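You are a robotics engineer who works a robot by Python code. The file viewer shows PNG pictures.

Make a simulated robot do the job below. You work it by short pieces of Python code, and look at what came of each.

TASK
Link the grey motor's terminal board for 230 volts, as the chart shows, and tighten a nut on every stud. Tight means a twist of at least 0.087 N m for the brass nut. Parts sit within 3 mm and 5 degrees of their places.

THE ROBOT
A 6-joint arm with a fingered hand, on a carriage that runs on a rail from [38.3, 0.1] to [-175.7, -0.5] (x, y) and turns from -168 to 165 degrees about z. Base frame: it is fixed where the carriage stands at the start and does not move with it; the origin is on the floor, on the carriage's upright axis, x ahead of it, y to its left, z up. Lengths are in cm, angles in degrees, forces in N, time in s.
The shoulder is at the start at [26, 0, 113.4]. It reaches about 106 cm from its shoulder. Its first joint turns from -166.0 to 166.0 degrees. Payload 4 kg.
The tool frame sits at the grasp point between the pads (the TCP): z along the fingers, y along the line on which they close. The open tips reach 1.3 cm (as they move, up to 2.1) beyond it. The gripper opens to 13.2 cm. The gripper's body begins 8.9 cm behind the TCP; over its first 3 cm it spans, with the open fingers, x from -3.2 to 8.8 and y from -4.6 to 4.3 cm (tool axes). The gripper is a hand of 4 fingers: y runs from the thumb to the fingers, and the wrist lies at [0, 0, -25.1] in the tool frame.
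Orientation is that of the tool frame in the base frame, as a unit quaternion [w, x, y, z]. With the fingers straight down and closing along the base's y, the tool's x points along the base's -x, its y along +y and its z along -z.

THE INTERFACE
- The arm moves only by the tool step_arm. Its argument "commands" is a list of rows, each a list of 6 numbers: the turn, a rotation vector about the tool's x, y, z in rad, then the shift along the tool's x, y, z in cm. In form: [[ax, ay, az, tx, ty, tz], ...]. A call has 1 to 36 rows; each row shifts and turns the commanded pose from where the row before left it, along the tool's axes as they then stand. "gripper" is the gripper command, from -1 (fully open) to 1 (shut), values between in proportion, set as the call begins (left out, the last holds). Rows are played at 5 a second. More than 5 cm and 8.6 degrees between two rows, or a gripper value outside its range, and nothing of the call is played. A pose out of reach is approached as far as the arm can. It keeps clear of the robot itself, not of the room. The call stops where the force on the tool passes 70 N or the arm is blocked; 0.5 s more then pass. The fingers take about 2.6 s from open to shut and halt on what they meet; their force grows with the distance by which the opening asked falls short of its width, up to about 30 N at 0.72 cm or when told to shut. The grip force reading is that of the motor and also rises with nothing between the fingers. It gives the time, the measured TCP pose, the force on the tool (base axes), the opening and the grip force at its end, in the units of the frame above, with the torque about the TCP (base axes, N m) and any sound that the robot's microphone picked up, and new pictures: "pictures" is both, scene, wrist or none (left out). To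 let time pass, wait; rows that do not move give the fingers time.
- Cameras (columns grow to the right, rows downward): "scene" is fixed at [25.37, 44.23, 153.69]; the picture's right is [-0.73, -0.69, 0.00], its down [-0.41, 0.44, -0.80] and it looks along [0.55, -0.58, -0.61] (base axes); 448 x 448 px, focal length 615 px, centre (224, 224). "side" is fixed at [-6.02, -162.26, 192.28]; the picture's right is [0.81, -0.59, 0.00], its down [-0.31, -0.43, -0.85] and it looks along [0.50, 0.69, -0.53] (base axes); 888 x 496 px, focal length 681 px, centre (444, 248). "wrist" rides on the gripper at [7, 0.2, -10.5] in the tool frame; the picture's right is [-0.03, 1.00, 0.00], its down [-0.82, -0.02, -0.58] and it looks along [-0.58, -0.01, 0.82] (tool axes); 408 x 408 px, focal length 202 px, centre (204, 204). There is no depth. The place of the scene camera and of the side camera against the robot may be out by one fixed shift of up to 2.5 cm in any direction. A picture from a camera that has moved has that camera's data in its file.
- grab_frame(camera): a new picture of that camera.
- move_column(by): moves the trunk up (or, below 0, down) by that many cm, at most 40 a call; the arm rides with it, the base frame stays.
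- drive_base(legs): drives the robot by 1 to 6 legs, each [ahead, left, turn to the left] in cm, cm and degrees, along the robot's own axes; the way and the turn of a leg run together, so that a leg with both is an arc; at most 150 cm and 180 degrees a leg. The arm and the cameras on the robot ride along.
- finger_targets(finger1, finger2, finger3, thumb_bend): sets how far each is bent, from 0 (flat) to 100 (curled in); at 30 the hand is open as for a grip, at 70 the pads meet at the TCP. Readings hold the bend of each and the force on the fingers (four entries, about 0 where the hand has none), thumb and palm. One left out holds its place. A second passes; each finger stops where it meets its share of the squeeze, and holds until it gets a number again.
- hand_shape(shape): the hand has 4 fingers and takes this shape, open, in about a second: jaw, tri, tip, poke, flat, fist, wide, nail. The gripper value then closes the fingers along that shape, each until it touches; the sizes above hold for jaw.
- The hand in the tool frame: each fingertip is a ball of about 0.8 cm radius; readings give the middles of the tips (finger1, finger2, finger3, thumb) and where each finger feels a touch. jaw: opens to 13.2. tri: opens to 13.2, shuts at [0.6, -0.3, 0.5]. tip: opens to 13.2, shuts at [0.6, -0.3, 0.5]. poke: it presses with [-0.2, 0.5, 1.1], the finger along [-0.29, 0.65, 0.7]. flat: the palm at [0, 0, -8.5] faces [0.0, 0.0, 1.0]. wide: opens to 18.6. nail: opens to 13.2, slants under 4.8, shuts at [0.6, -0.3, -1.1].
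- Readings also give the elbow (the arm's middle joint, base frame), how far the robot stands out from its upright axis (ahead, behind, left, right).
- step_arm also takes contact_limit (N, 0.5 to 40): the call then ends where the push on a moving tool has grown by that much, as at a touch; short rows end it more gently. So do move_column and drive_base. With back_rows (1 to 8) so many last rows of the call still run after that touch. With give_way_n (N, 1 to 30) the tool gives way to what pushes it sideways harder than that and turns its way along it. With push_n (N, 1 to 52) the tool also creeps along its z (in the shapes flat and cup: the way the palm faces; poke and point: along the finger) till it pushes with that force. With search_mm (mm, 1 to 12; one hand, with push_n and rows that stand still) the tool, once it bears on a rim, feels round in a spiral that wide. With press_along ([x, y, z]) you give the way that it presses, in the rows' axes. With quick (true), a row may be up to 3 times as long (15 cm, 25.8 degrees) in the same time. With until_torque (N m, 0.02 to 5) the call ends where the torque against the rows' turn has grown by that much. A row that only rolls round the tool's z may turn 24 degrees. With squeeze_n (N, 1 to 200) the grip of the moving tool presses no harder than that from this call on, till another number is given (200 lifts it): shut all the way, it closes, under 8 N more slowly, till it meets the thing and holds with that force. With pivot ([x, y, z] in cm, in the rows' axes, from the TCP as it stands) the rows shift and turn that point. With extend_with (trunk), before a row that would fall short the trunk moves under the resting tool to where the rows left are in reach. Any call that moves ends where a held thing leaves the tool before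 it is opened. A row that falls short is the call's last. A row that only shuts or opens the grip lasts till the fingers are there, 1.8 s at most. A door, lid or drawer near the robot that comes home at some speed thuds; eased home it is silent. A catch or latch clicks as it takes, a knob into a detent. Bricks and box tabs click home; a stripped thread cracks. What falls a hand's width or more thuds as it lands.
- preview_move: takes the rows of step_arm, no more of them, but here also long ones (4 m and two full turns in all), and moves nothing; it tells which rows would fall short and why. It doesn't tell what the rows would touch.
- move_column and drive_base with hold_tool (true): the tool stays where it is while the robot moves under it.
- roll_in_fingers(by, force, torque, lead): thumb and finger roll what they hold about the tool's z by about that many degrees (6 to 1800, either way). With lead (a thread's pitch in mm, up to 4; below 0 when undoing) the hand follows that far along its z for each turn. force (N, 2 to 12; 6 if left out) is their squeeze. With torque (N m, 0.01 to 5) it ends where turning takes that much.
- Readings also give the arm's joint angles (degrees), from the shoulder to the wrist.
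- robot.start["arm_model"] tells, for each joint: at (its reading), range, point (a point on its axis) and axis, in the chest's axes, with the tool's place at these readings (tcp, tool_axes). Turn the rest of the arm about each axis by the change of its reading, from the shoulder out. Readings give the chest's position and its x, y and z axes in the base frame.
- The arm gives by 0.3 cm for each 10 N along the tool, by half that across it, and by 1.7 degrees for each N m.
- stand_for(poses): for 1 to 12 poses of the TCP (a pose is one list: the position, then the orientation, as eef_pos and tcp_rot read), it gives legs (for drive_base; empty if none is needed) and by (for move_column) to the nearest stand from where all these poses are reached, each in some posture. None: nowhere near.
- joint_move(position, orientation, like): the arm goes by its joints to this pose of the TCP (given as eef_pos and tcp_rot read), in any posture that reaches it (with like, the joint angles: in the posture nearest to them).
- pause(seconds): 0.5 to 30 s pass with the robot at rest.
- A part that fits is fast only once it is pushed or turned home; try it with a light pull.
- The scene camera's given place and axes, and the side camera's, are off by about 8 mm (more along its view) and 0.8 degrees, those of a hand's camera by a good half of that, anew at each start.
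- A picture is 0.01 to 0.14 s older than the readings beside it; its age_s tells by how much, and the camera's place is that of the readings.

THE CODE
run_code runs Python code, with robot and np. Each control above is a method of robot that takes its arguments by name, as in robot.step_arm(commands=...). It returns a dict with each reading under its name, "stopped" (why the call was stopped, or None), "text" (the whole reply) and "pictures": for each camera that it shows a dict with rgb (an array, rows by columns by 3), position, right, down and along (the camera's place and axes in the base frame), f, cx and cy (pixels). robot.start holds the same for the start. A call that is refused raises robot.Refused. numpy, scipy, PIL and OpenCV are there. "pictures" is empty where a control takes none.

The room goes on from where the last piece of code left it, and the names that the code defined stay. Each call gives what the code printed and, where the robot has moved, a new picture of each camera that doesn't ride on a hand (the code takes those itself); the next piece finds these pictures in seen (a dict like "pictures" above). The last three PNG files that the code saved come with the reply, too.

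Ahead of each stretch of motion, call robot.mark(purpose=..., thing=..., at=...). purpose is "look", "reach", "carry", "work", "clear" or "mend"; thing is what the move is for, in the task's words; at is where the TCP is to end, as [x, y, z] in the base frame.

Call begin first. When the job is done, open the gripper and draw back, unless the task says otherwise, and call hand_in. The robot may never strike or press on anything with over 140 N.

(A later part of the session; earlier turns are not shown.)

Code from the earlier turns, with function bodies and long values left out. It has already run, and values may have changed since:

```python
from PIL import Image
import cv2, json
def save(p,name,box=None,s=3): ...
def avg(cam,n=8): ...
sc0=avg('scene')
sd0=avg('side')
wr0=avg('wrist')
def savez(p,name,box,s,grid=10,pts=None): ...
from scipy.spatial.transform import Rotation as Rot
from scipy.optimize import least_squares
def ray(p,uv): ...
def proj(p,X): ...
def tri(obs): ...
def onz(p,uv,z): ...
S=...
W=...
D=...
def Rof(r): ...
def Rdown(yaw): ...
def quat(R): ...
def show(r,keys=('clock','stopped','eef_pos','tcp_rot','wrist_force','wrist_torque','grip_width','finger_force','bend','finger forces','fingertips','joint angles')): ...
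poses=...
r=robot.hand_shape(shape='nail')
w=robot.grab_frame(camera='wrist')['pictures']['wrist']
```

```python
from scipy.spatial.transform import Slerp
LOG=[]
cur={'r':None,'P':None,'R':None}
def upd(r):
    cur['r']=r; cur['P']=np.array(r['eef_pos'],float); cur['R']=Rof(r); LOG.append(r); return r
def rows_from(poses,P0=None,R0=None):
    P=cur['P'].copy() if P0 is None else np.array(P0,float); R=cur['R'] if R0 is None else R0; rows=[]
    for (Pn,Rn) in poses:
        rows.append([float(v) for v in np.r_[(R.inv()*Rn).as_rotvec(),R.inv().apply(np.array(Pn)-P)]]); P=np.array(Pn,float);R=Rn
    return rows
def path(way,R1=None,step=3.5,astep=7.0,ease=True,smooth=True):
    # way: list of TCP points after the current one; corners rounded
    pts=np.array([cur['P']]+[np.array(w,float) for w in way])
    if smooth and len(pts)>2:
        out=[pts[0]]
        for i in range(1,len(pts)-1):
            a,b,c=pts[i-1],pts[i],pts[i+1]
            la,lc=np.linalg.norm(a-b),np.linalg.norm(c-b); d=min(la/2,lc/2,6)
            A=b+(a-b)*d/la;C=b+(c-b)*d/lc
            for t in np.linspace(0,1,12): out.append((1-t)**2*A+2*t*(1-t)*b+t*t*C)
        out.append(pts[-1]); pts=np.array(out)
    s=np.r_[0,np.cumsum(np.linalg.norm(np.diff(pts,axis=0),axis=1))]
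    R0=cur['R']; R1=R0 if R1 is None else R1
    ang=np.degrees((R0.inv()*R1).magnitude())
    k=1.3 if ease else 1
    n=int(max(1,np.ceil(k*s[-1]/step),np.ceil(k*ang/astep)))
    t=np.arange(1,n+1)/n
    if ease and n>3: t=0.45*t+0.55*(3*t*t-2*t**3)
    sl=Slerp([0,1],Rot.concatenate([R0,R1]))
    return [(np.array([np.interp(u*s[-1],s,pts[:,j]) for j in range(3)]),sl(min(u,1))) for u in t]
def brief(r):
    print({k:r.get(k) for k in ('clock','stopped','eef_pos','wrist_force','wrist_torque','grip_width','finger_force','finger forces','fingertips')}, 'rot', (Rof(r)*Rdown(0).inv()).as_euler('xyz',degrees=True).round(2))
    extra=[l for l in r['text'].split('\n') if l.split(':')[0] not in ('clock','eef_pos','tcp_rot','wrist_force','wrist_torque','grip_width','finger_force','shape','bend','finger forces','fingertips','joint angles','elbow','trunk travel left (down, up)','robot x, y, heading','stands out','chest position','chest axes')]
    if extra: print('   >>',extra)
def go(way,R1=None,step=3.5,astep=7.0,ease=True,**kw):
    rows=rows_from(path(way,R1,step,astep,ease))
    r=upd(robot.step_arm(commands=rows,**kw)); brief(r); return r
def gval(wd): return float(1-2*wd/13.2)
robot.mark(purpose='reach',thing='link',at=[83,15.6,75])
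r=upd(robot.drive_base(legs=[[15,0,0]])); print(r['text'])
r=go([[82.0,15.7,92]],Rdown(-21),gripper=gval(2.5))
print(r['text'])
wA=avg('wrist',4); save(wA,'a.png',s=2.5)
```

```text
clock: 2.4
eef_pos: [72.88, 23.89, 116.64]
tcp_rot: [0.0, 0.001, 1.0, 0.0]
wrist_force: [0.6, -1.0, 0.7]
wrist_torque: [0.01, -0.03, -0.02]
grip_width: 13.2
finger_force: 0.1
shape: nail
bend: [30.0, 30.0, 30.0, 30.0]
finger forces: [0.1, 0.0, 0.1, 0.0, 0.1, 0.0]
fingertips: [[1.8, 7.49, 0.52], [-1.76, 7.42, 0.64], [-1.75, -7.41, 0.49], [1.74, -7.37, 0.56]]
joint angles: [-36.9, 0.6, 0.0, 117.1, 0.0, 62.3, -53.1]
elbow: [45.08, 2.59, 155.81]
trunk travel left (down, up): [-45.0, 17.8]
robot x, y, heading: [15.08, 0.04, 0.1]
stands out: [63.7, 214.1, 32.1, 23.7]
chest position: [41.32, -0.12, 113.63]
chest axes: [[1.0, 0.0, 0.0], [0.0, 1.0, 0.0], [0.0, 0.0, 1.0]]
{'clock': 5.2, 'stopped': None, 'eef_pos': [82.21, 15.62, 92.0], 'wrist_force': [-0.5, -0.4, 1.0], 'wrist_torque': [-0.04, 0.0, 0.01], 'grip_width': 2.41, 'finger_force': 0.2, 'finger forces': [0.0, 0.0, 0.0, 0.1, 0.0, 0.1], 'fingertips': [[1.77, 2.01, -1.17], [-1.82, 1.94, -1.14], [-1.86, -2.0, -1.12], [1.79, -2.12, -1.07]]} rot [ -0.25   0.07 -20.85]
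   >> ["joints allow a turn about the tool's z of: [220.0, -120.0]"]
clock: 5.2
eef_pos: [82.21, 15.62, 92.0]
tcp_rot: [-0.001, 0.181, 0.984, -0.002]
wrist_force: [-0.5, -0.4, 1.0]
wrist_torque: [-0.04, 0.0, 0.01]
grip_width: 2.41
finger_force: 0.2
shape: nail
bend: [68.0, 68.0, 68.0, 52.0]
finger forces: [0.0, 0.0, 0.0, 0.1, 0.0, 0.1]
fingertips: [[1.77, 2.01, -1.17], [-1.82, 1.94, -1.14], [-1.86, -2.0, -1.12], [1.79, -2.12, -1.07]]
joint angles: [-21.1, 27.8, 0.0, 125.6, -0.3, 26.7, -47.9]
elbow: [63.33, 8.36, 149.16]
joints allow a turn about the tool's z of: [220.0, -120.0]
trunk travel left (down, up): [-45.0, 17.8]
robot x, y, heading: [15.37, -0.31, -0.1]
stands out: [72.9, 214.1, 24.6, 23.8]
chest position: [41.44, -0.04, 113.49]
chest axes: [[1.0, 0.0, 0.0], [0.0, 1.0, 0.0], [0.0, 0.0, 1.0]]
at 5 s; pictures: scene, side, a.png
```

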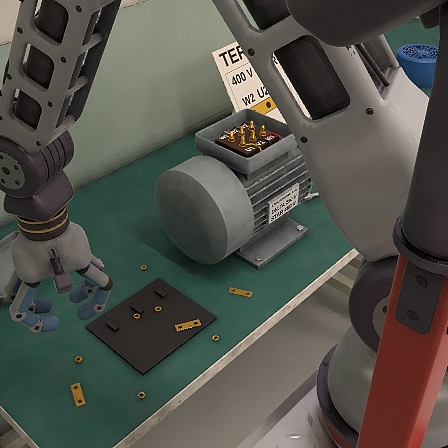

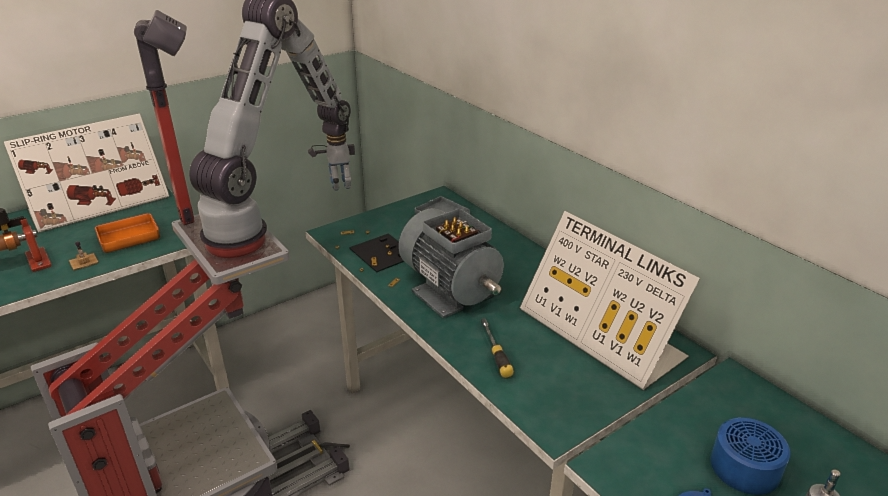

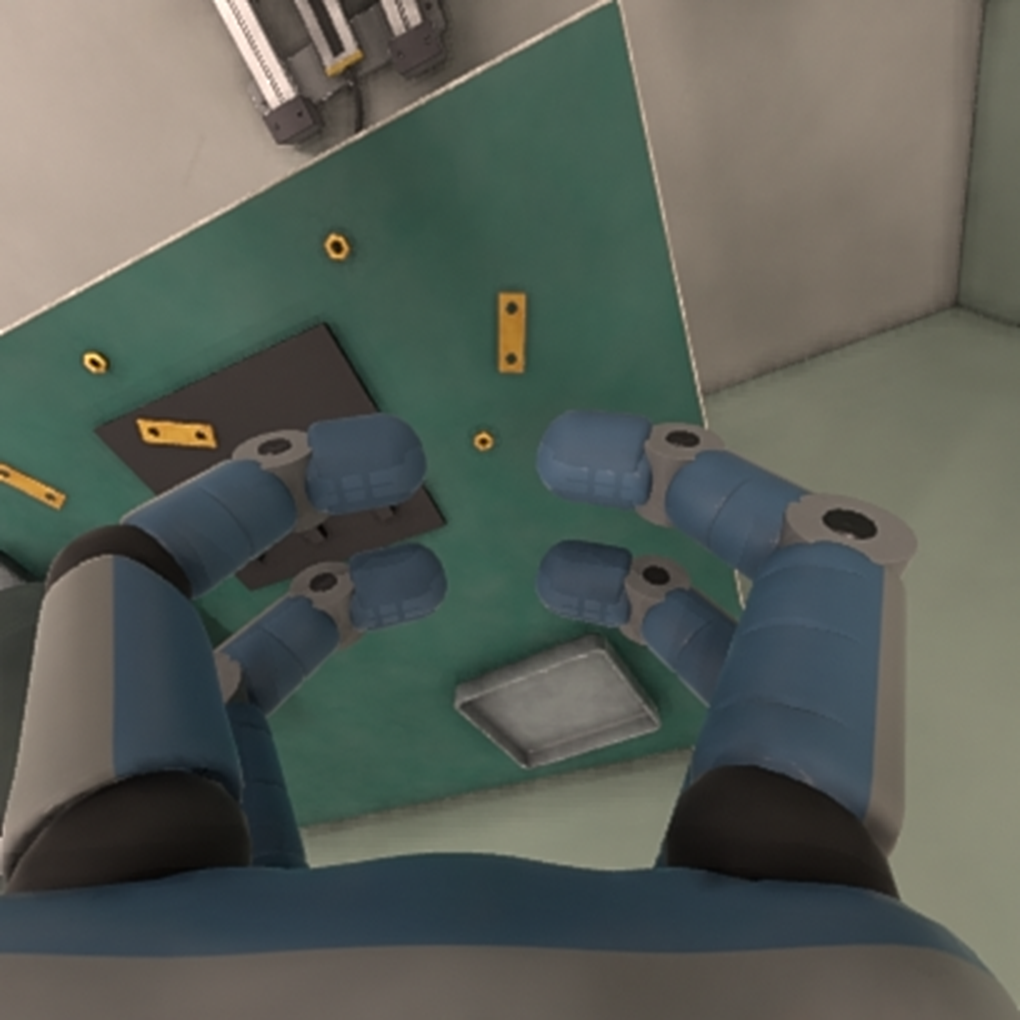

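```python
scA=avg('scene',4); sdA=avg('side',4)
savez(scA,'a.png',(0,220,130,345),8); savez(sdA,'b.png',(300,130,380,200),12); savez(wA,'c.png',(80,100,330,280),5)
print({k:v for k,v in wA.items() if k!='rgb'})
print(cur['R'].inv().apply(wA['position']-cur['P']), [cur['R'].inv().apply(wA[k]) for k in ('right','down','along')])
T=np.array(cur['r']['fingertips']); print(proj(wA,cur['P']+cur['R'].apply(T))); print(proj(scA,cur['P']+cur['R'].apply(T)))
```

```text
{'position': array([ 75.55,  18.32, 102.54]), 'right': array([ 0.379,  0.925, -0.003]), 'down': array([ 0.757, -0.307,  0.577]), 'along': array([ 0.533, -0.221, -0.817]), 'f': 202.2, 'cx': 204.0, 'cy': 204.0, 'age_s': 0.025}
[  7.198   0.108 -10.532] [array([-0.025,  1.   , -0.001]), array([-0.816, -0.021, -0.578]), array([-0.578, -0.013,  0.816])]
[[242.108 184.785]
 [236.168 233.759]
 [174.418 235.145]
 [164.898 185.213]]
[[ 53.025 324.567]
 [ 47.37  307.352]
 [ 75.39  298.42 ]
 [ 83.398 315.323]]
at 5 s; pictures: a.png, b.png, c.png
```

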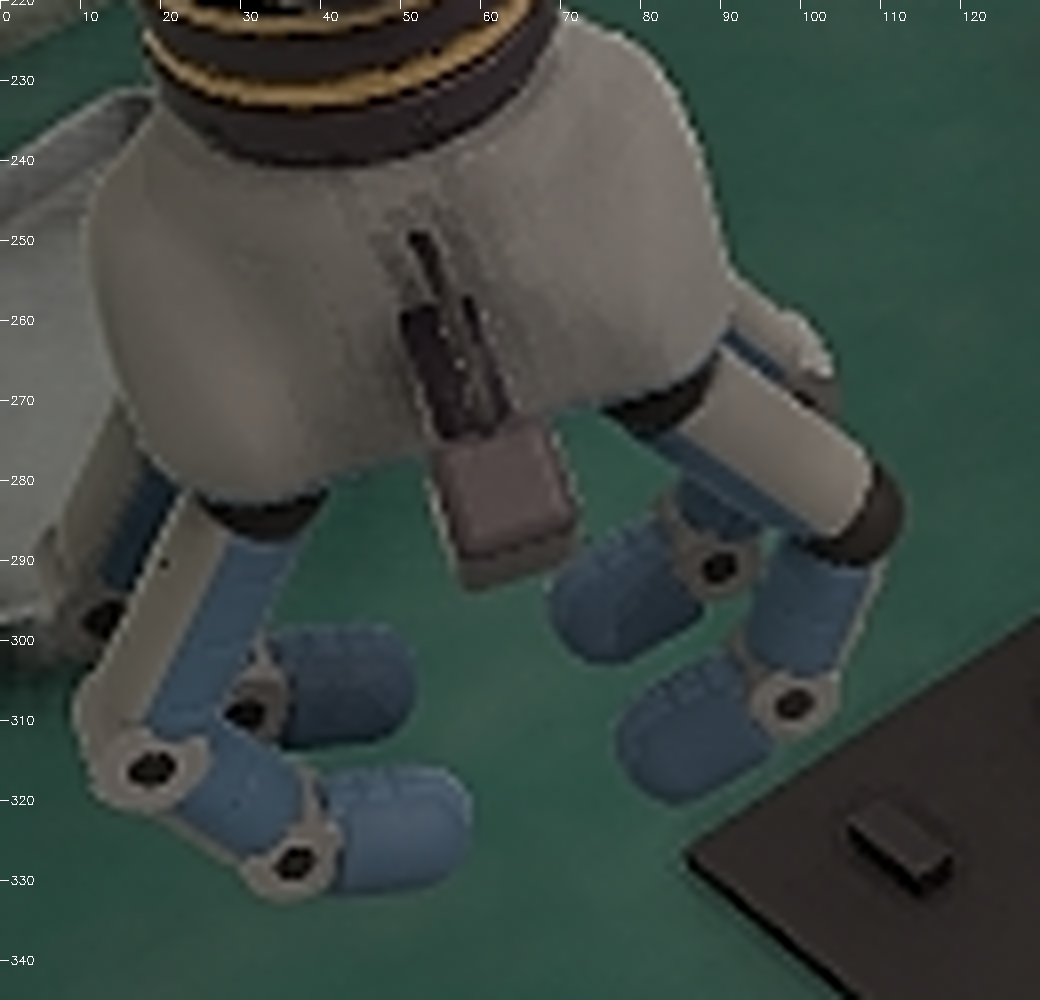

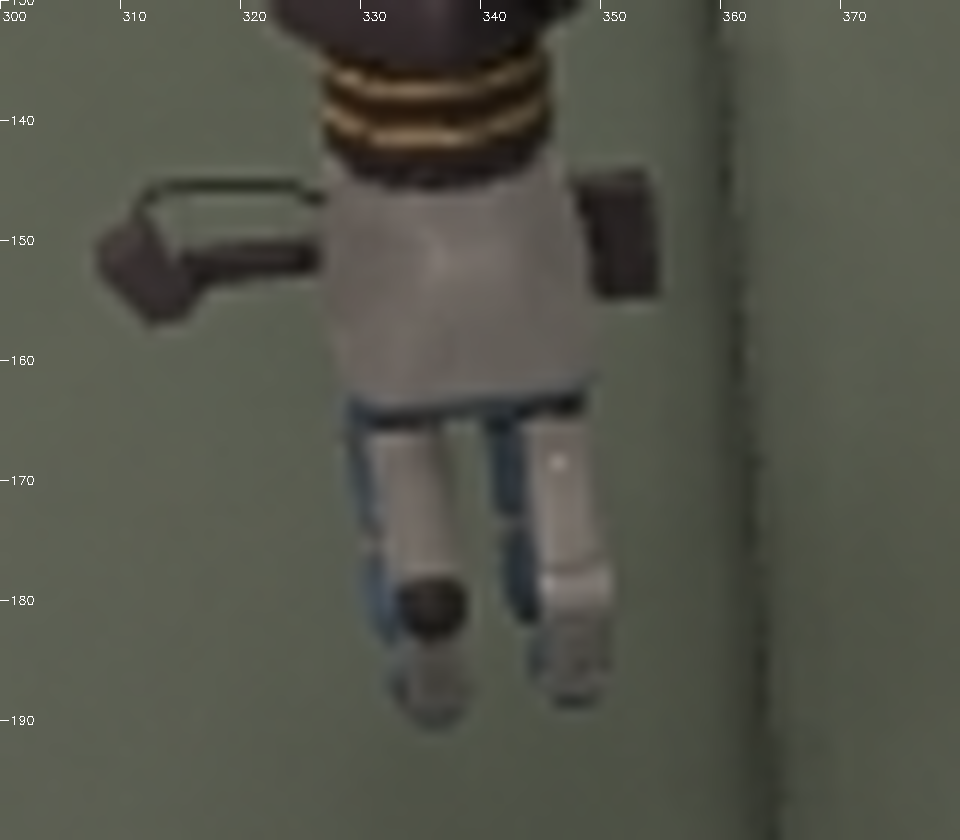

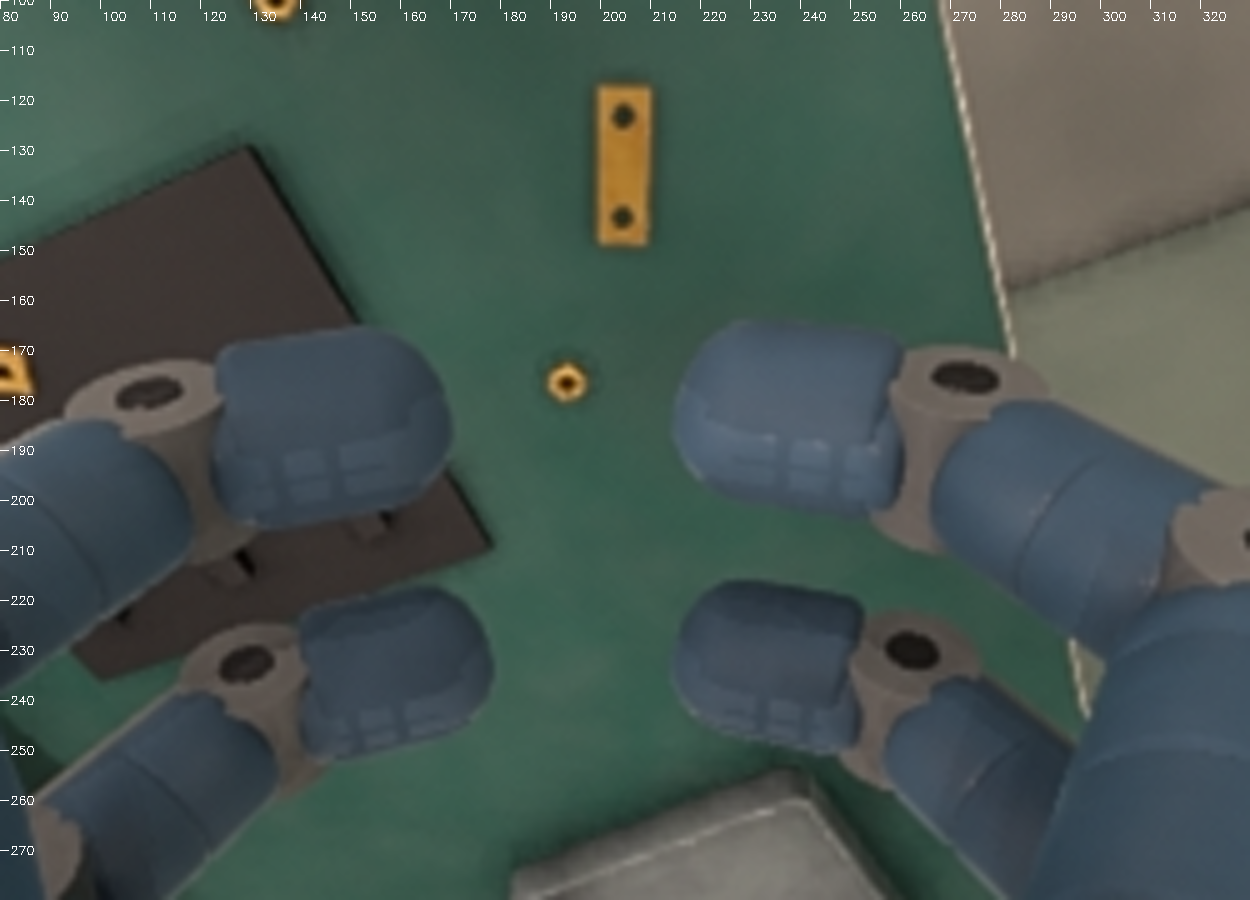

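```python
from scipy import ndimage as ndi
def brass(p):
    a=np.asarray(p['rgb'],float); return (a[...,0]-a[...,2])/(a.sum(-1)/3+25)
def blobs(p,thr=0.45,minA=6,S=4):
    a=cv2.resize(np.asarray(p['rgb'],np.float32),None,fx=S,fy=S,interpolation=cv2.INTER_CUBIC)
    m=((a[...,0]-a[...,2])>45)&(a[...,0]>a[...,1]+5)
    f=ndi.binary_fill_holes(ndi.binary_closing(m,iterations=2)); lab,n=ndi.label(f); out=[]
    for i,sl in enumerate(ndi.find_objects(lab)):
        mm=lab[sl]==i+1; A=mm.sum()/S/S
        if A<minA: continue
        yy,xx=np.nonzero(mm); c=((xx.mean()+sl[1].start+.5)/S,(yy.mean()+sl[0].start+.5)/S)
        h=mm&~m[sl]; hl,hn=ndi.label(h); hs=[]
        for j in range(hn):
            y2,x2=np.nonzero(hl==j+1)
            if len(y2)>S*S*1.0: hs.append((round((x2.mean()+sl[1].start+.5)/S,2),round((y2.mean()+sl[0].start+.5)/S,2),round(len(y2)/S/S,1)))
        out.append((np.round(c,2),round(A,1),hs))
    return out
for nm,p in (('sc0',sc0),('wr0',wr0),('wA',wA)):
    print(nm)
    for b in blobs(p):
        if b[1]<600: print('  ',b[0],b[1],[tuple(float(x) for x in h) for h in b[2]])
savez(wr0,'a.png',(30,140,130,260),9); savez(wr0,'b.png',(275,140,375,260),9); savez(sd0,'c.png',(300,215,420,300),10)
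```

```text
sc0
   [330.49  80.28] 301.9 [(327.0, 70.49, 9.1), (334.2, 90.2, 7.8)]
   [446.55  65.52] 7.2 []
   [319.25  87.1 ] 315.5 [(315.56, 77.32, 7.6), (322.93, 97.25, 8.6)]
   [307.5  94.2] 329.3 [(303.82, 84.36, 9.9), (311.33, 104.45, 9.0)]
   [270.91 102.92] 484.9 [(281.95, 96.96, 12.1), (268.53, 104.88, 12.6)]
   [ 83.11 121.15] 291.2 []
   [248.46 136.83] 336.2 []
   [ 85.84 138.94] 416.7 []
   [266.69 132.88] 107.0 []
   [231.84 137.47] 74.1 []
   [387.33 172.86] 61.2 [(385.93, 170.02, 2.2)]
   [355.88 182.25] 125.3 []
   [143.75 267.47] 15.8 []
   [240.66 292.4 ] 123.6 [(233.41, 290.68, 2.4), (247.75, 294.0, 2.4)]
   [158.27 309.04] 27.1 [(158.54, 309.08, 2.4)]
   [136.84 316.36] 27.2 [(136.83, 316.21, 3.1)]
   [188.   325.28] 178.8 [(195.66, 323.16, 3.8), (180.35, 327.3, 3.4)]
   [215.56 338.14] 27.1 []
   [ 78.71 359.65] 28.2 [(79.28, 359.05, 1.4)]
   [ 77.93 394.86] 213.8 [(75.82, 387.79, 5.9), (79.94, 401.52, 6.6)]
   [141.71 395.37] 33.1 [(141.49, 394.95, 5.2)]
wr0
   [156.55  76.04] 38.3 []
   [153.07 170.99] 10.6 []
   [ 97.3  171.54] 11.8 []
   [107.   187.76] 98.9 []
   [178.26 191.64] 63.1 []
   [115.87 205.38] 15.1 []
   [128.59 208.7 ] 11.7 []
wA
   [137.69  25.28] 68.3 []
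   [134.85  98.77] 84.1 [(134.85, 98.85, 4.8)]
   [204.72 132.7 ] 345.1 [(204.77, 123.18, 8.1), (204.52, 143.48, 5.4)]
   [ 38.1  145.01] 64.2 []
   [ 70.77 173.35] 315.4 []
   [193.45 176.36] 44.9 []
   [ 12.91 194.76] 190.9 []
at 5 s; pictures: a.png, b.png, c.png
```

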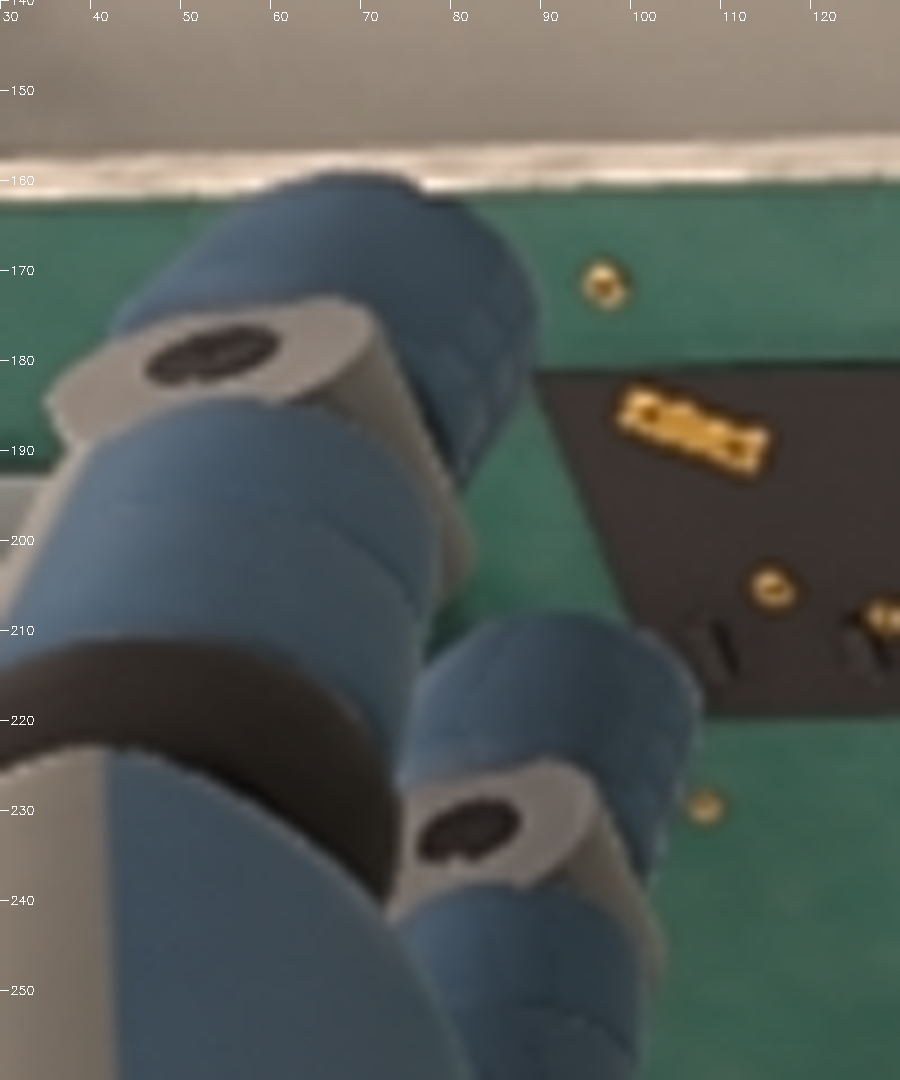

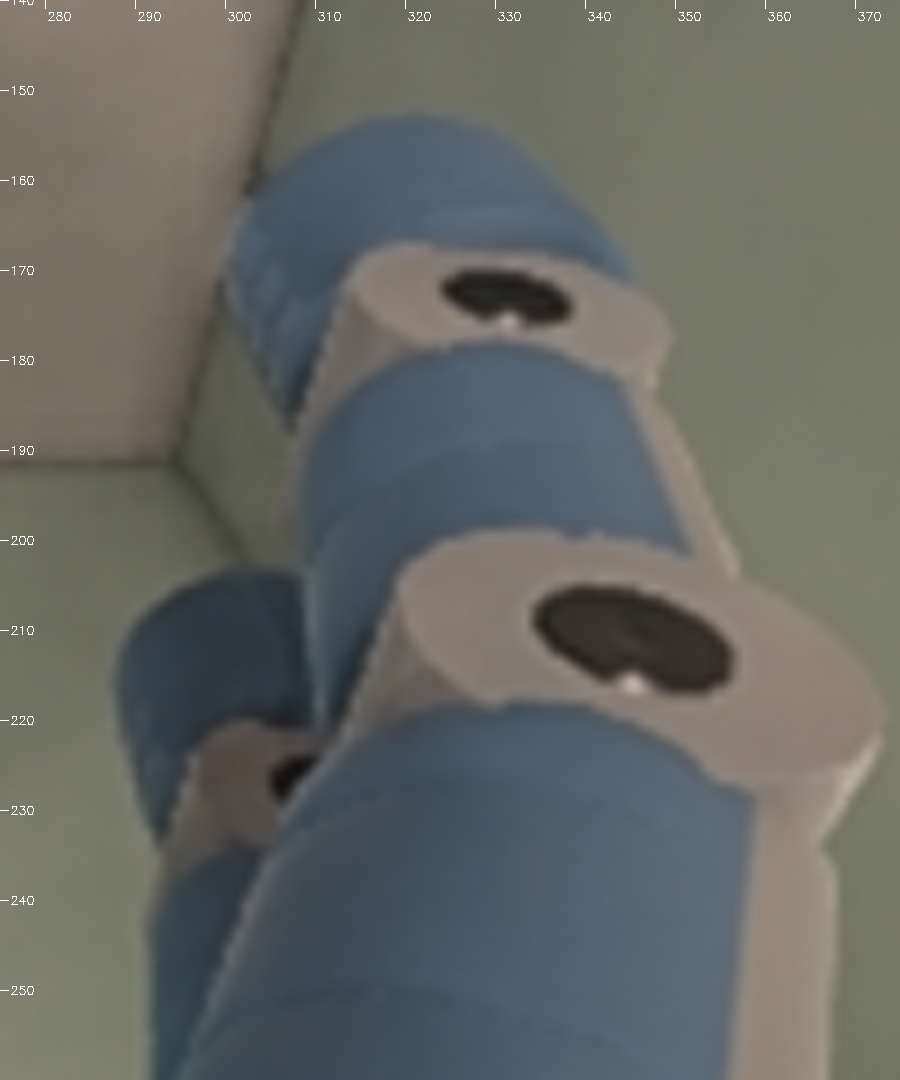

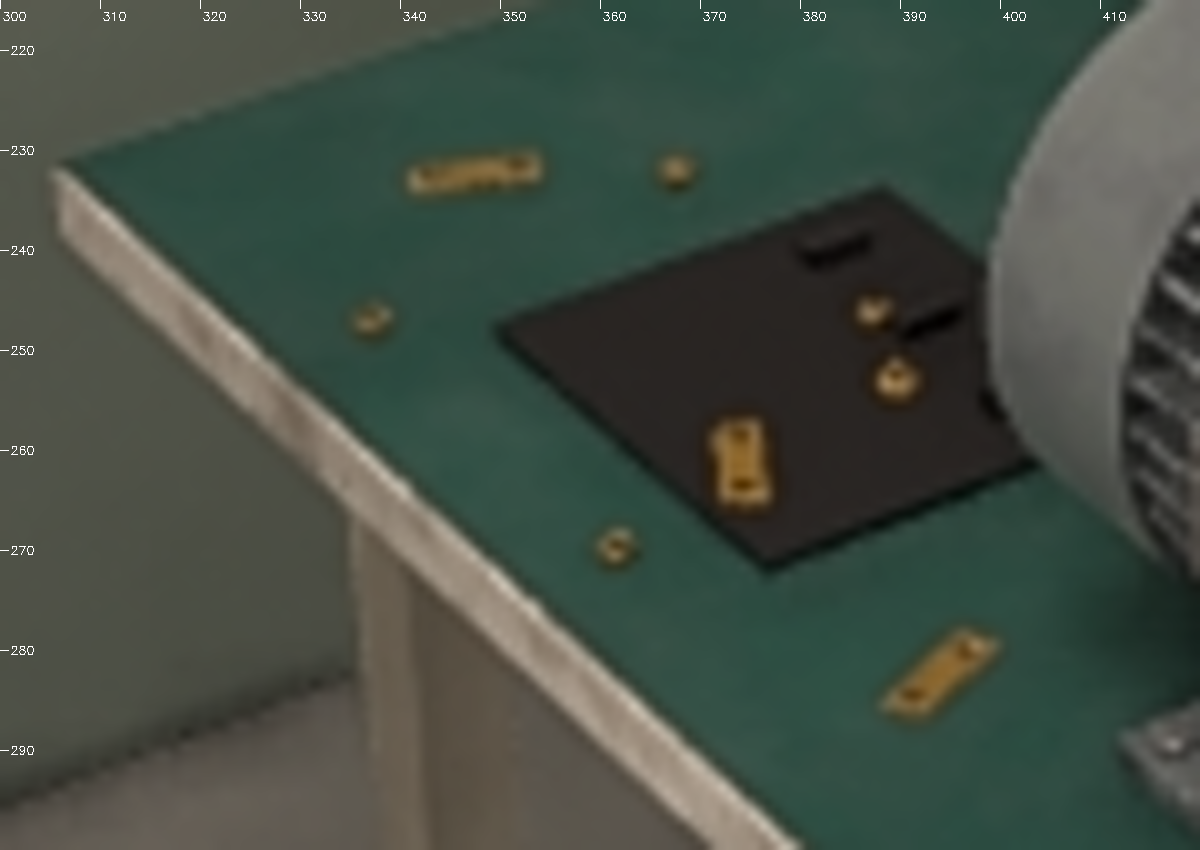

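```python
def Rcam(p):
    M=np.array([p['right'],p['down'],p['along']],float).T; u,s,vt=np.linalg.svd(M); return u@vt
MOUNT_R=Rdown(0.1).inv().as_matrix()@Rcam(wr0)
MOUNT_R=Rof(robot.start).inv().as_matrix()@Rcam(wr0); MOUNT_P=np.array([7,0.2,-10.5])
def corr(p,d,e=None):
    M=Rcam(p); pos=np.array(p['position'],float)+M@d[:3]; M2=M@Rot.from_rotvec(np.radians(d[3:6])).as_matrix()
    if e is not None: pos=pos+e[:3]; M2=Rot.from_rotvec(np.radians(e[3:6])).as_matrix()@M2
    q=dict(p); q.update(position=pos,right=M2[:,0],down=M2[:,1],along=M2[:,2]); return q
toolcam=dict(position=MOUNT_P,right=MOUNT_R[:,0],down=MOUNT_R[:,1],along=MOUNT_R[:,2],f=202.2,cx=204.,cy=204.)
VIEWS={'sc':(sc0,'s'),'sd':(sd0,'d'),'w0':(wr0,'w'),'wA':(wA,'w')}
OBS=[]
def add(v,sig=0.4,**kw):
    for k,uv in kw.items(): OBS.append((v,k,np.array(uv,float),sig))
add('sc',0.35,N1=(143.7,267.5),N2=(158.2,309.1),N3=(136.8,316.4),N4=(215.55,338.15),N5=(78.6,359.6),N6=(141.7,395.4),L1=(240.66,292.4),L2=(188.0,325.28),L3=(77.93,394.8),
    M1=(142.7,374.3),M2=(85.7,327.2),M3=(159,277.6),M4=(217,317.7),**{k:S[k] for k in ('W2','U2','V2','U1','V1','W1')})
add('sd',0.35,N2=(389.6,252.9),N3=(387.3,246.1),N4=(361.5,269.6),N5=(367.6,232),N6=(337.2,246.8),L1=(394,282.4),L2=(374.1,261),L3=(347.5,232.2),M1=(349.2,247.4),M2=(388.5,233.3),M4=(377,271.6),**{k:D[k] for k in ('W2','U2','V2','U1','V1','W1')})
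add('w0',0.35,N1=(108.3,229.6),N2=(115.87,205.38),N3=(128.59,208.7),N4=(97.2,171.6),N5=(167.1,206.5),N6=(153.0,171),L2=(107,187.76),L3=(178.26,191.64),M1=(145.7,180),M2=(154.2,218.9),M4=(89.3,181.2))
add('wA',0.35,N4=(38.1,145.0),N5=(193.45,176.36),N6=(134.85,98.8),L2=(70.8,173.4),L3=(204.66,133.4),M1=(129.6,128.8),M2=(178.6,209.4))
TIPS=[([1.8,1.98,-1.13],(231.5,182.5)),([1.8,-2.05,-1.1],(153.5,184)),([-1.8,1.98,-1.13],(229,232)),([-1.8,-2.0,-1.13],(164,233.7)),
      ([1.8,-7.4,.52],(72.5,174.5)),([1.8,7.4,.52],(317.5,168)),([-1.8,-7.4,.52],(93.5,221.5)),([-1.8,7.4,.52],(302,217))]
EXTRA=[]
def BA(verbose=True):
    global DW,DS,DD,PT,EV
    names=sorted({o[1] for o in OBS}); wv=[k for k in VIEWS if VIEWS[k][1]=='w']
    P0=[]
    for n in names:
        if 'PT' in globals() and n in PT: P0.append(PT[n])
        else: P0.append(tri([(VIEWS[o[0]][0],o[2]) for o in OBS if o[1]==n])[0])
    x0=np.r_[np.zeros(18+6*len(wv)),np.ravel(P0)]
    def unpack(x):
        d={'w':x[:6],'s':x[6:12],'d':x[12:18]}; ev={k:x[18+6*i:24+6*i] for i,k in enumerate(wv)}
        return d,ev,dict(zip(names,x[18+6*len(wv):].reshape(-1,3)))
    def res(x,det=False):
        d,ev,pt=unpack(x); cams={k:corr(v[0],d[v[1]],ev.get(k)) for k,v in VIEWS.items()}
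        R=[(proj(cams[o[0]],pt[o[1]])-o[2])/o[3] for o in OBS]
        tc=corr(toolcam,d['w']); RT=[(proj(tc,a)-b)/1.3 for a,b in TIPS]
        if det: return R,RT
        R+=RT+[d['w']/.45,d['s']/[1.5,1.5,1.5,.8,.8,.8],d['d']/[1.5,1.5,1.5,.8,.8,.8]]+[e/[.08,.08,.08,.1,.1,.1] for e in ev.values()]
        for f in EXTRA: R.append(np.atleast_1d(f(pt)))
        return np.concatenate(R)
    s=least_squares(res,x0,loss='soft_l1',f_scale=2); d,EV,PT=unpack(s.x); DW,DS,DD=d['w'],d['s'],d['d']
    if verbose:
        print('cost',s.cost,'DW',DW,'DS',DS,'DD',DD)
        for k,e in EV.items(): print(' ev',k,e)
        for n in names: print(' ',n,PT[n])
        R,RT=res(s.x,True); print('big',[(o[0],o[1],(r*o[3]).round(1)) for o,r in zip(OBS,R) if np.abs(r).max()>2]); print('tips',(np.array(RT)*1.3).round(1).tolist())
EXTRA.append(lambda pt:np.array([pt['N4'][2]-pt['N5'][2],pt['N6'][2]-pt['N5'][2],pt['N1'][2]-pt['N5'][2],pt['L1'][2]-pt['L3'][2],pt['M1'][2]-pt['M2'][2],pt['M4'][2]-pt['M2'][2],pt['M3'][2]-pt['M2'][2],pt['N2'][2]-pt['N3'][2]])/0.04)
BA()
tc=corr(toolcam,DW); print(tc)
cA=corr(wA,DW,EV['wA']); a=onz(cA,(204.77,123.18),PT['L3'][2]); b=onz(cA,(204.52,143.48),PT['L3'][2]); print(a,b,np.linalg.norm(a-b),np.degrees(np.arctan2(*(b-a)[[1,0]])))
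```

```text
cost 12.735241293012482 DW [ 0.487 -0.093 -0.173  0.081  0.073  0.2  ] DS [-0.1    0.642  1.717 -0.081 -0.016  0.111] DD [-0.109  0.452  0.568 -0.118  0.04   0.079]
 ev w0 [-0.006  0.003  0.019 -0.015 -0.007  0.004]
 ev wA [ 0.005 -0.002 -0.013  0.01  -0.008 -0.001]
  L1 [ 80.056 -18.155  73.81 ]
  L2 [80.785 -5.476 74.464]
  L3 [83.199 15.792 73.806]
  M1 [78.676  6.557 74.087]
  M2 [93.563  6.584 74.071]
  M3 [ 93.739 -10.461  74.071]
  M4 [ 78.689 -10.418  74.055]
  N1 [ 98.014 -10.395  74.059]
  N2 [87.214 -4.475 74.642]
  N3 [88.635 -0.747 74.645]
  N4 [75.556 -6.848 74.069]
  N5 [88.602 11.663 74.059]
  N6 [75.802  9.276 74.057]
  U1 [ 90.724 -30.154  97.202]
  U2 [ 93.541 -32.886  97.121]
  V1 [ 90.726 -32.919  97.197]
  V2 [ 93.508 -35.711  97.126]
  W1 [ 90.674 -35.757  97.151]
  W2 [ 93.504 -30.162  97.146]
big []
tips [[-1.3, 1.0], [1.6, 1.0], [-1.6, 1.0], [1.0, 0.6], [-0.0, -0.9], [0.5, -0.1], [-0.8, -2.0], [0.6, -1.8]]
{'position': array([  7.164,   0.691, -10.587]), 'right': array([-0.025,  1.   , -0.002]), 'down': array([-0.817, -0.021, -0.576]), 'along': array([-0.576, -0.012,  0.817]), 'f': 202.2, 'cx': 204.0, 'cy': 204.0}
[81.95  16.32  73.806] [84.518 15.231 73.806] 2.7888431114862144 -22.990194798647508
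at 5 s; pictures: none, as the robot has not moved
```

```python
def toolpose(p):
    M=Rcam(p)@MOUNT_R.T; return np.array(p['position'])-M@MOUNT_P, Rot.from_matrix(M)
def look(n=4,name='a.png',s=2.5):
    w=avg('wrist',n); P,R=toolpose(w); print('cam-derived TCP',P,(R*Rdown(0).inv()).as_euler('xyz',degrees=True).round(2))
    if name: savez(w,name,(0,0,408,408),s,grid=20)
    return w
def pb(w):
    for b in blobs(w):
        if b[1]<4000: print('  ',b[0],b[1],[tuple(float(x) for x in h) for h in b[2]])
cur['P'],cur['R']=toolpose(wA)
r=go([[83.2,15.8,79.0]],Rdown(-23))
wB=look(); pb(wB)
```

```text
{'clock': 6.7, 'stopped': None, 'eef_pos': [83.52, 15.83, 79.15], 'wrist_force': [0.6, 0.3, -0.7], 'wrist_torque': [0.0, -0.01, -0.04], 'grip_width': 2.41, 'finger_force': 0.1, 'finger forces': [0.0, 0.1, 0.1, 0.1, 0.1, 0.0], 'fingertips': [[1.77, 2.01, -1.17], [-1.82, 1.94, -1.14], [-1.86, -2.0, -1.12], [1.79, -2.12, -1.07]]} rot [  0.11   0.02 -23.07]
   >> ["joints allow a turn about the tool's z of: [220.0, -120.0]"]
cam-derived TCP [83.527 15.869 79.13 ] [  0.17   0.08 -23.14]
   [ 70.31 114.95] 246.8 [(70.15, 115.32, 35.4)]
   [197.06 163.81] 839.8 [(196.47, 149.75, 34.4), (197.87, 180.58, 23.3)]
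   [183.66 227.  ] 84.9 []
   [  9.21 230.83] 212.6 [(9.51, 230.61, 4.0)]
at 7 s; pictures: scene, side, a.png
```

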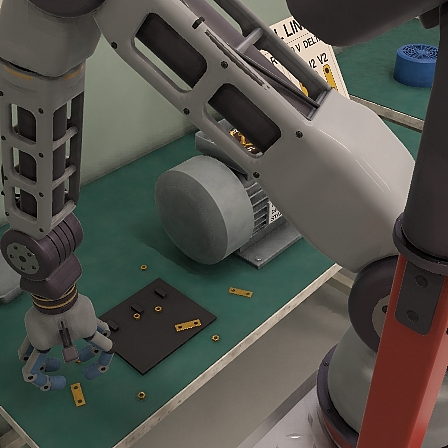

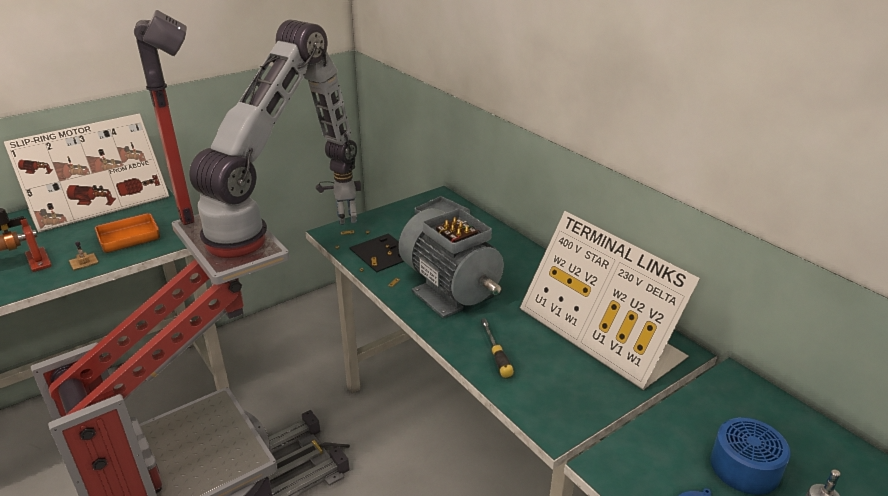

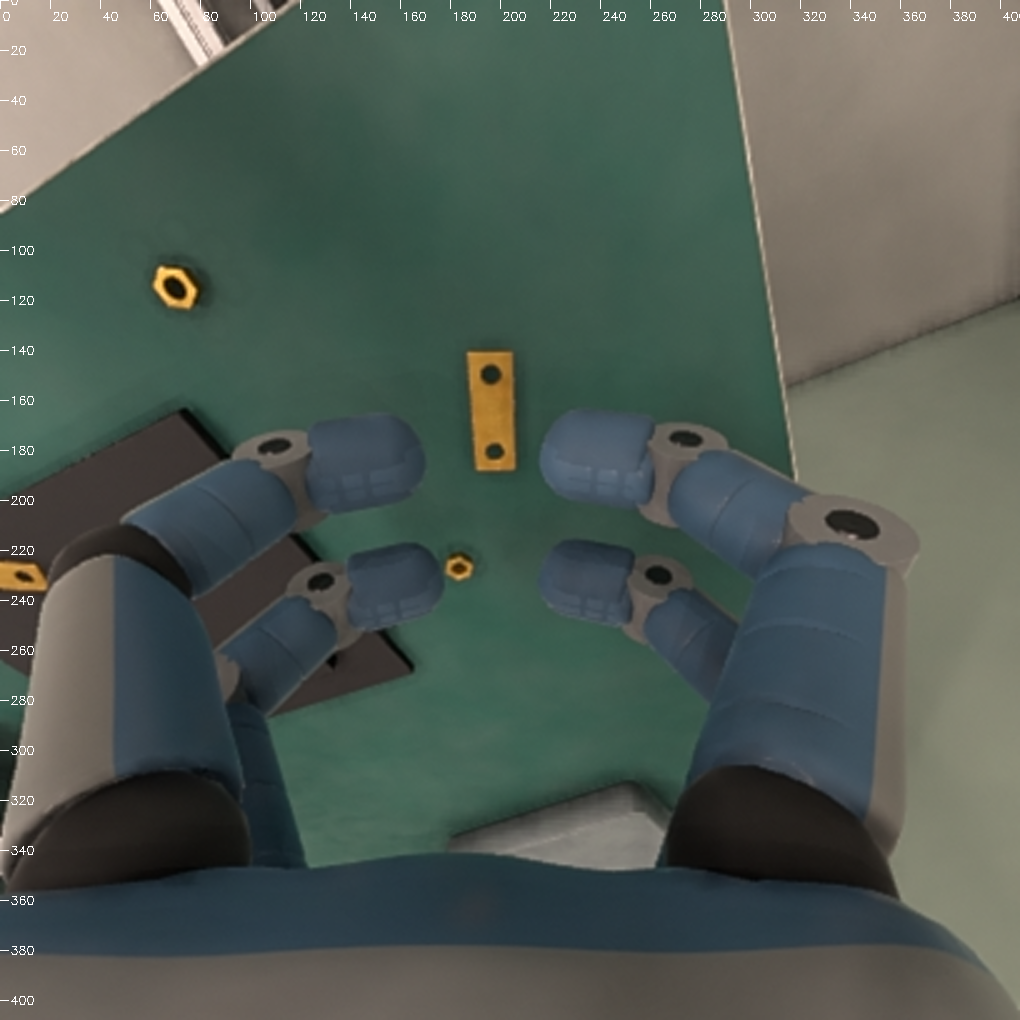

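```python
savez(wB,'a.png',(160,130,240,240),10); savez(wB,'b.png',(50,95,90,135),20,grid=5)
VIEWS['wB']=(wB,'w')
add('wB',0.4,N6=(70.3,114.95),N5=(183.66,227.0),M1=(73,163.3),M2=(165.7,267.2),L3a=(196.47,149.75),L3b=(197.87,180.58))
add('wA',0.35,L3a=(204.77,123.18),L3b=(204.52,143.48)); add('sc',0.35,L3b=(75.82,387.79),L3a=(79.94,401.52))
BA()
tc=corr(toolcam,DW); print(tc)
def tool_on(uv,zt): return onz(tc,uv,zt)
def link_in_tool(a,b):
    A=tool_on(a,5);B=tool_on(b,5); k=2.8/np.linalg.norm(A-B); o=tc['position']; return o+(A-o)*k,o+(B-o)*k
A,B=link_in_tool((196.47,149.75),(197.87,180.58)); print(A,B,(A+B)/2,np.degrees(np.arctan2(*(A-B)[[1,0]])))
cB=corr(wB,DW,EV['wB']); z=PT['L3a'][2]
for uv in [(186.8,140.5),(205.3,140.5),(190,188.2),(206,188)]: print(tool_on(uv,A[2]))
```

```text
cost 17.36656076857527 DW [ 0.473 -0.149 -0.175 -0.182  0.129  0.221] DS [-0.113  0.673  1.743 -0.012 -0.081  0.215] DD [-0.116  0.431  0.405 -0.111  0.1    0.14 ]
 ev w0 [-0.008  0.001  0.01  -0.012  0.008  0.   ]
 ev wA [ 0.104  0.028  0.014  0.033 -0.08   0.001]
 ev wB [-0.094 -0.028 -0.018 -0.032  0.041  0.002]
  L1 [ 80.276 -18.158  73.81 ]
  L2 [81.013 -5.478 74.466]
  L3 [83.439 15.811 73.808]
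  L3a [82.184 16.352 73.831]
  L3b [84.754 15.253 73.854]
  M1 [78.91   6.584 74.043]
  M2 [93.855  6.567 74.032]
  M3 [ 94.039 -10.512  74.032]
  M4 [ 78.929 -10.43   74.021]
  N1 [ 98.282 -10.416  74.081]
  N2 [87.46  -4.483 74.643]
  N3 [88.889 -0.755 74.646]
  N4 [75.777 -6.827 74.082]
  N5 [88.877 11.666 74.081]
  N6 [76.013  9.293 74.082]
  U1 [ 90.927 -30.212  97.214]
  U2 [ 93.747 -32.95   97.134]
  V1 [ 90.926 -32.978  97.208]
  V2 [ 93.712 -35.776  97.138]
  W1 [ 90.872 -35.818  97.16 ]
  W2 [ 93.712 -30.224  97.16 ]
big []
tips [[-1.2, 1.2], [1.7, 1.1], [-1.6, 0.9], [1.1, 0.5], [-0.2, -0.9], [0.6, -0.2], [-0.8, -2.1], [0.5, -2.0]]
{'position': array([  7.212,   0.678, -10.557]), 'right': array([-0.024,  1.   , -0.003]), 'down': array([-0.814, -0.022, -0.58 ]), 'along': array([-0.58 , -0.011,  0.815]), 'f': 202.2, 'cx': 204.0, 'cy': 204.0}
[ 1.378 -0.017  5.154] [-1.422 -0.022  5.154] [-0.022 -0.019  5.154] 0.11228136102568861
[ 2.14  -0.736  5.154]
[2.103 0.706 5.154]
[-2.183 -0.765  5.154]
[-2.2    0.68   5.154]
at 7 s; pictures: a.png, b.png
```

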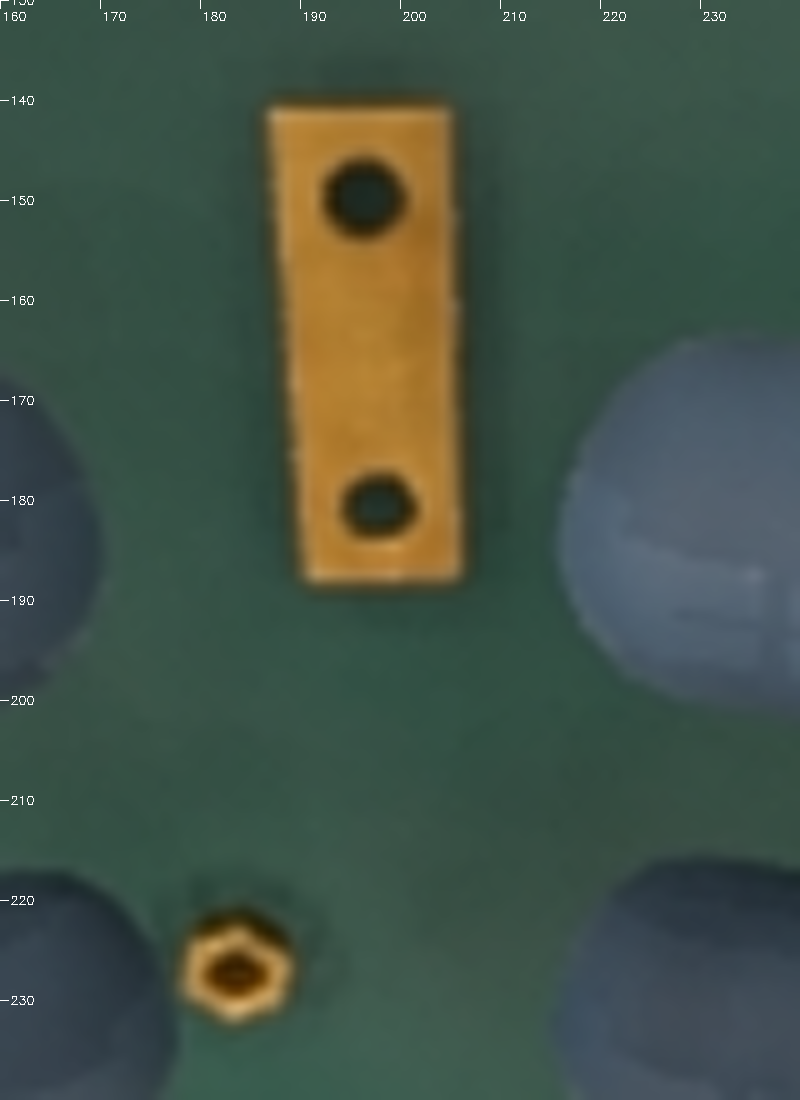

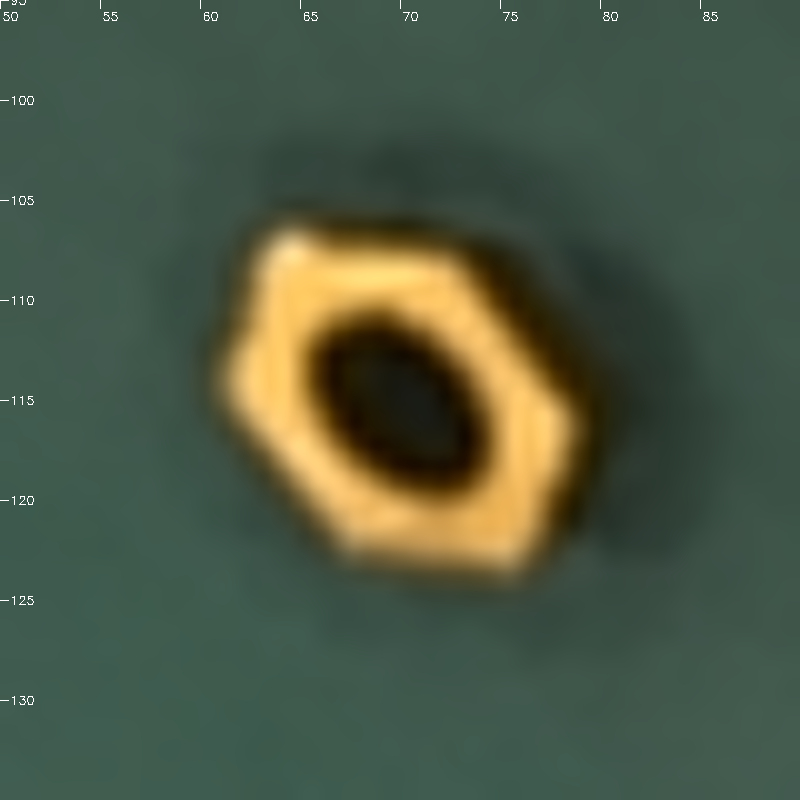

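```python
Z=[0,0,0,0,0,0]
def st(rows,**kw):
    r=upd(robot.step_arm(commands=[[float(v) for v in x] for x in rows],**kw)); brief(r); return r
robot.mark(purpose='reach',thing='link',at=[83.45,15.8,73.4])
r=st([[0,0,0,0,0,2.0],[0,0,0,0,0,1.8],[0,0,0,0,0,1.0]])
w1=avg('wrist',2)
r=st([Z]*6,push_n=3)
w2=avg('wrist',2)
savez(w1,'a.png',(120,140,280,280),6); savez(w2,'b.png',(120,140,280,280),6)
```

```text
{'clock': 7.8, 'stopped': None, 'eef_pos': [83.34, 15.78, 74.33], 'wrist_force': [-0.4, -0.3, -0.2], 'wrist_torque': [0.01, 0.0, 0.01], 'grip_width': 2.41, 'finger_force': 0.2, 'finger forces': [0.1, 0.1, 0.0, 0.1, 0.0, 0.0], 'fingertips': [[1.77, 2.01, -1.17], [-1.82, 1.94, -1.14], [-1.86, -2.0, -1.12], [1.79, -2.12, -1.07]]} rot [  0.11   0.02 -23.07]
   >> ["joints allow a turn about the tool's z of: [220.0, -130.0]"]
{'clock': 9.4, 'stopped': None, 'eef_pos': [83.29, 15.93, 73.71], 'wrist_force': [0.0, -1.0, -0.8], 'wrist_torque': [0.03, 0.0, 0.0], 'grip_width': 2.41, 'finger_force': 0.0, 'finger forces': [0.1, 0.0, 0.0, 0.0, 0.1, 0.1], 'fingertips': [[1.77, 2.01, -1.17], [-1.82, 1.94, -1.14], [-1.86, -2.0, -1.12], [1.79, -2.12, -1.07]]} rot [  0.11   0.02 -23.07]
   >> ['mean force: [-0.15, -0.29, -0.01]', "joints allow a turn about the tool's z of: [220.0, -130.0]"]
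at 9 s; pictures: scene, side, a.png, b.png
```

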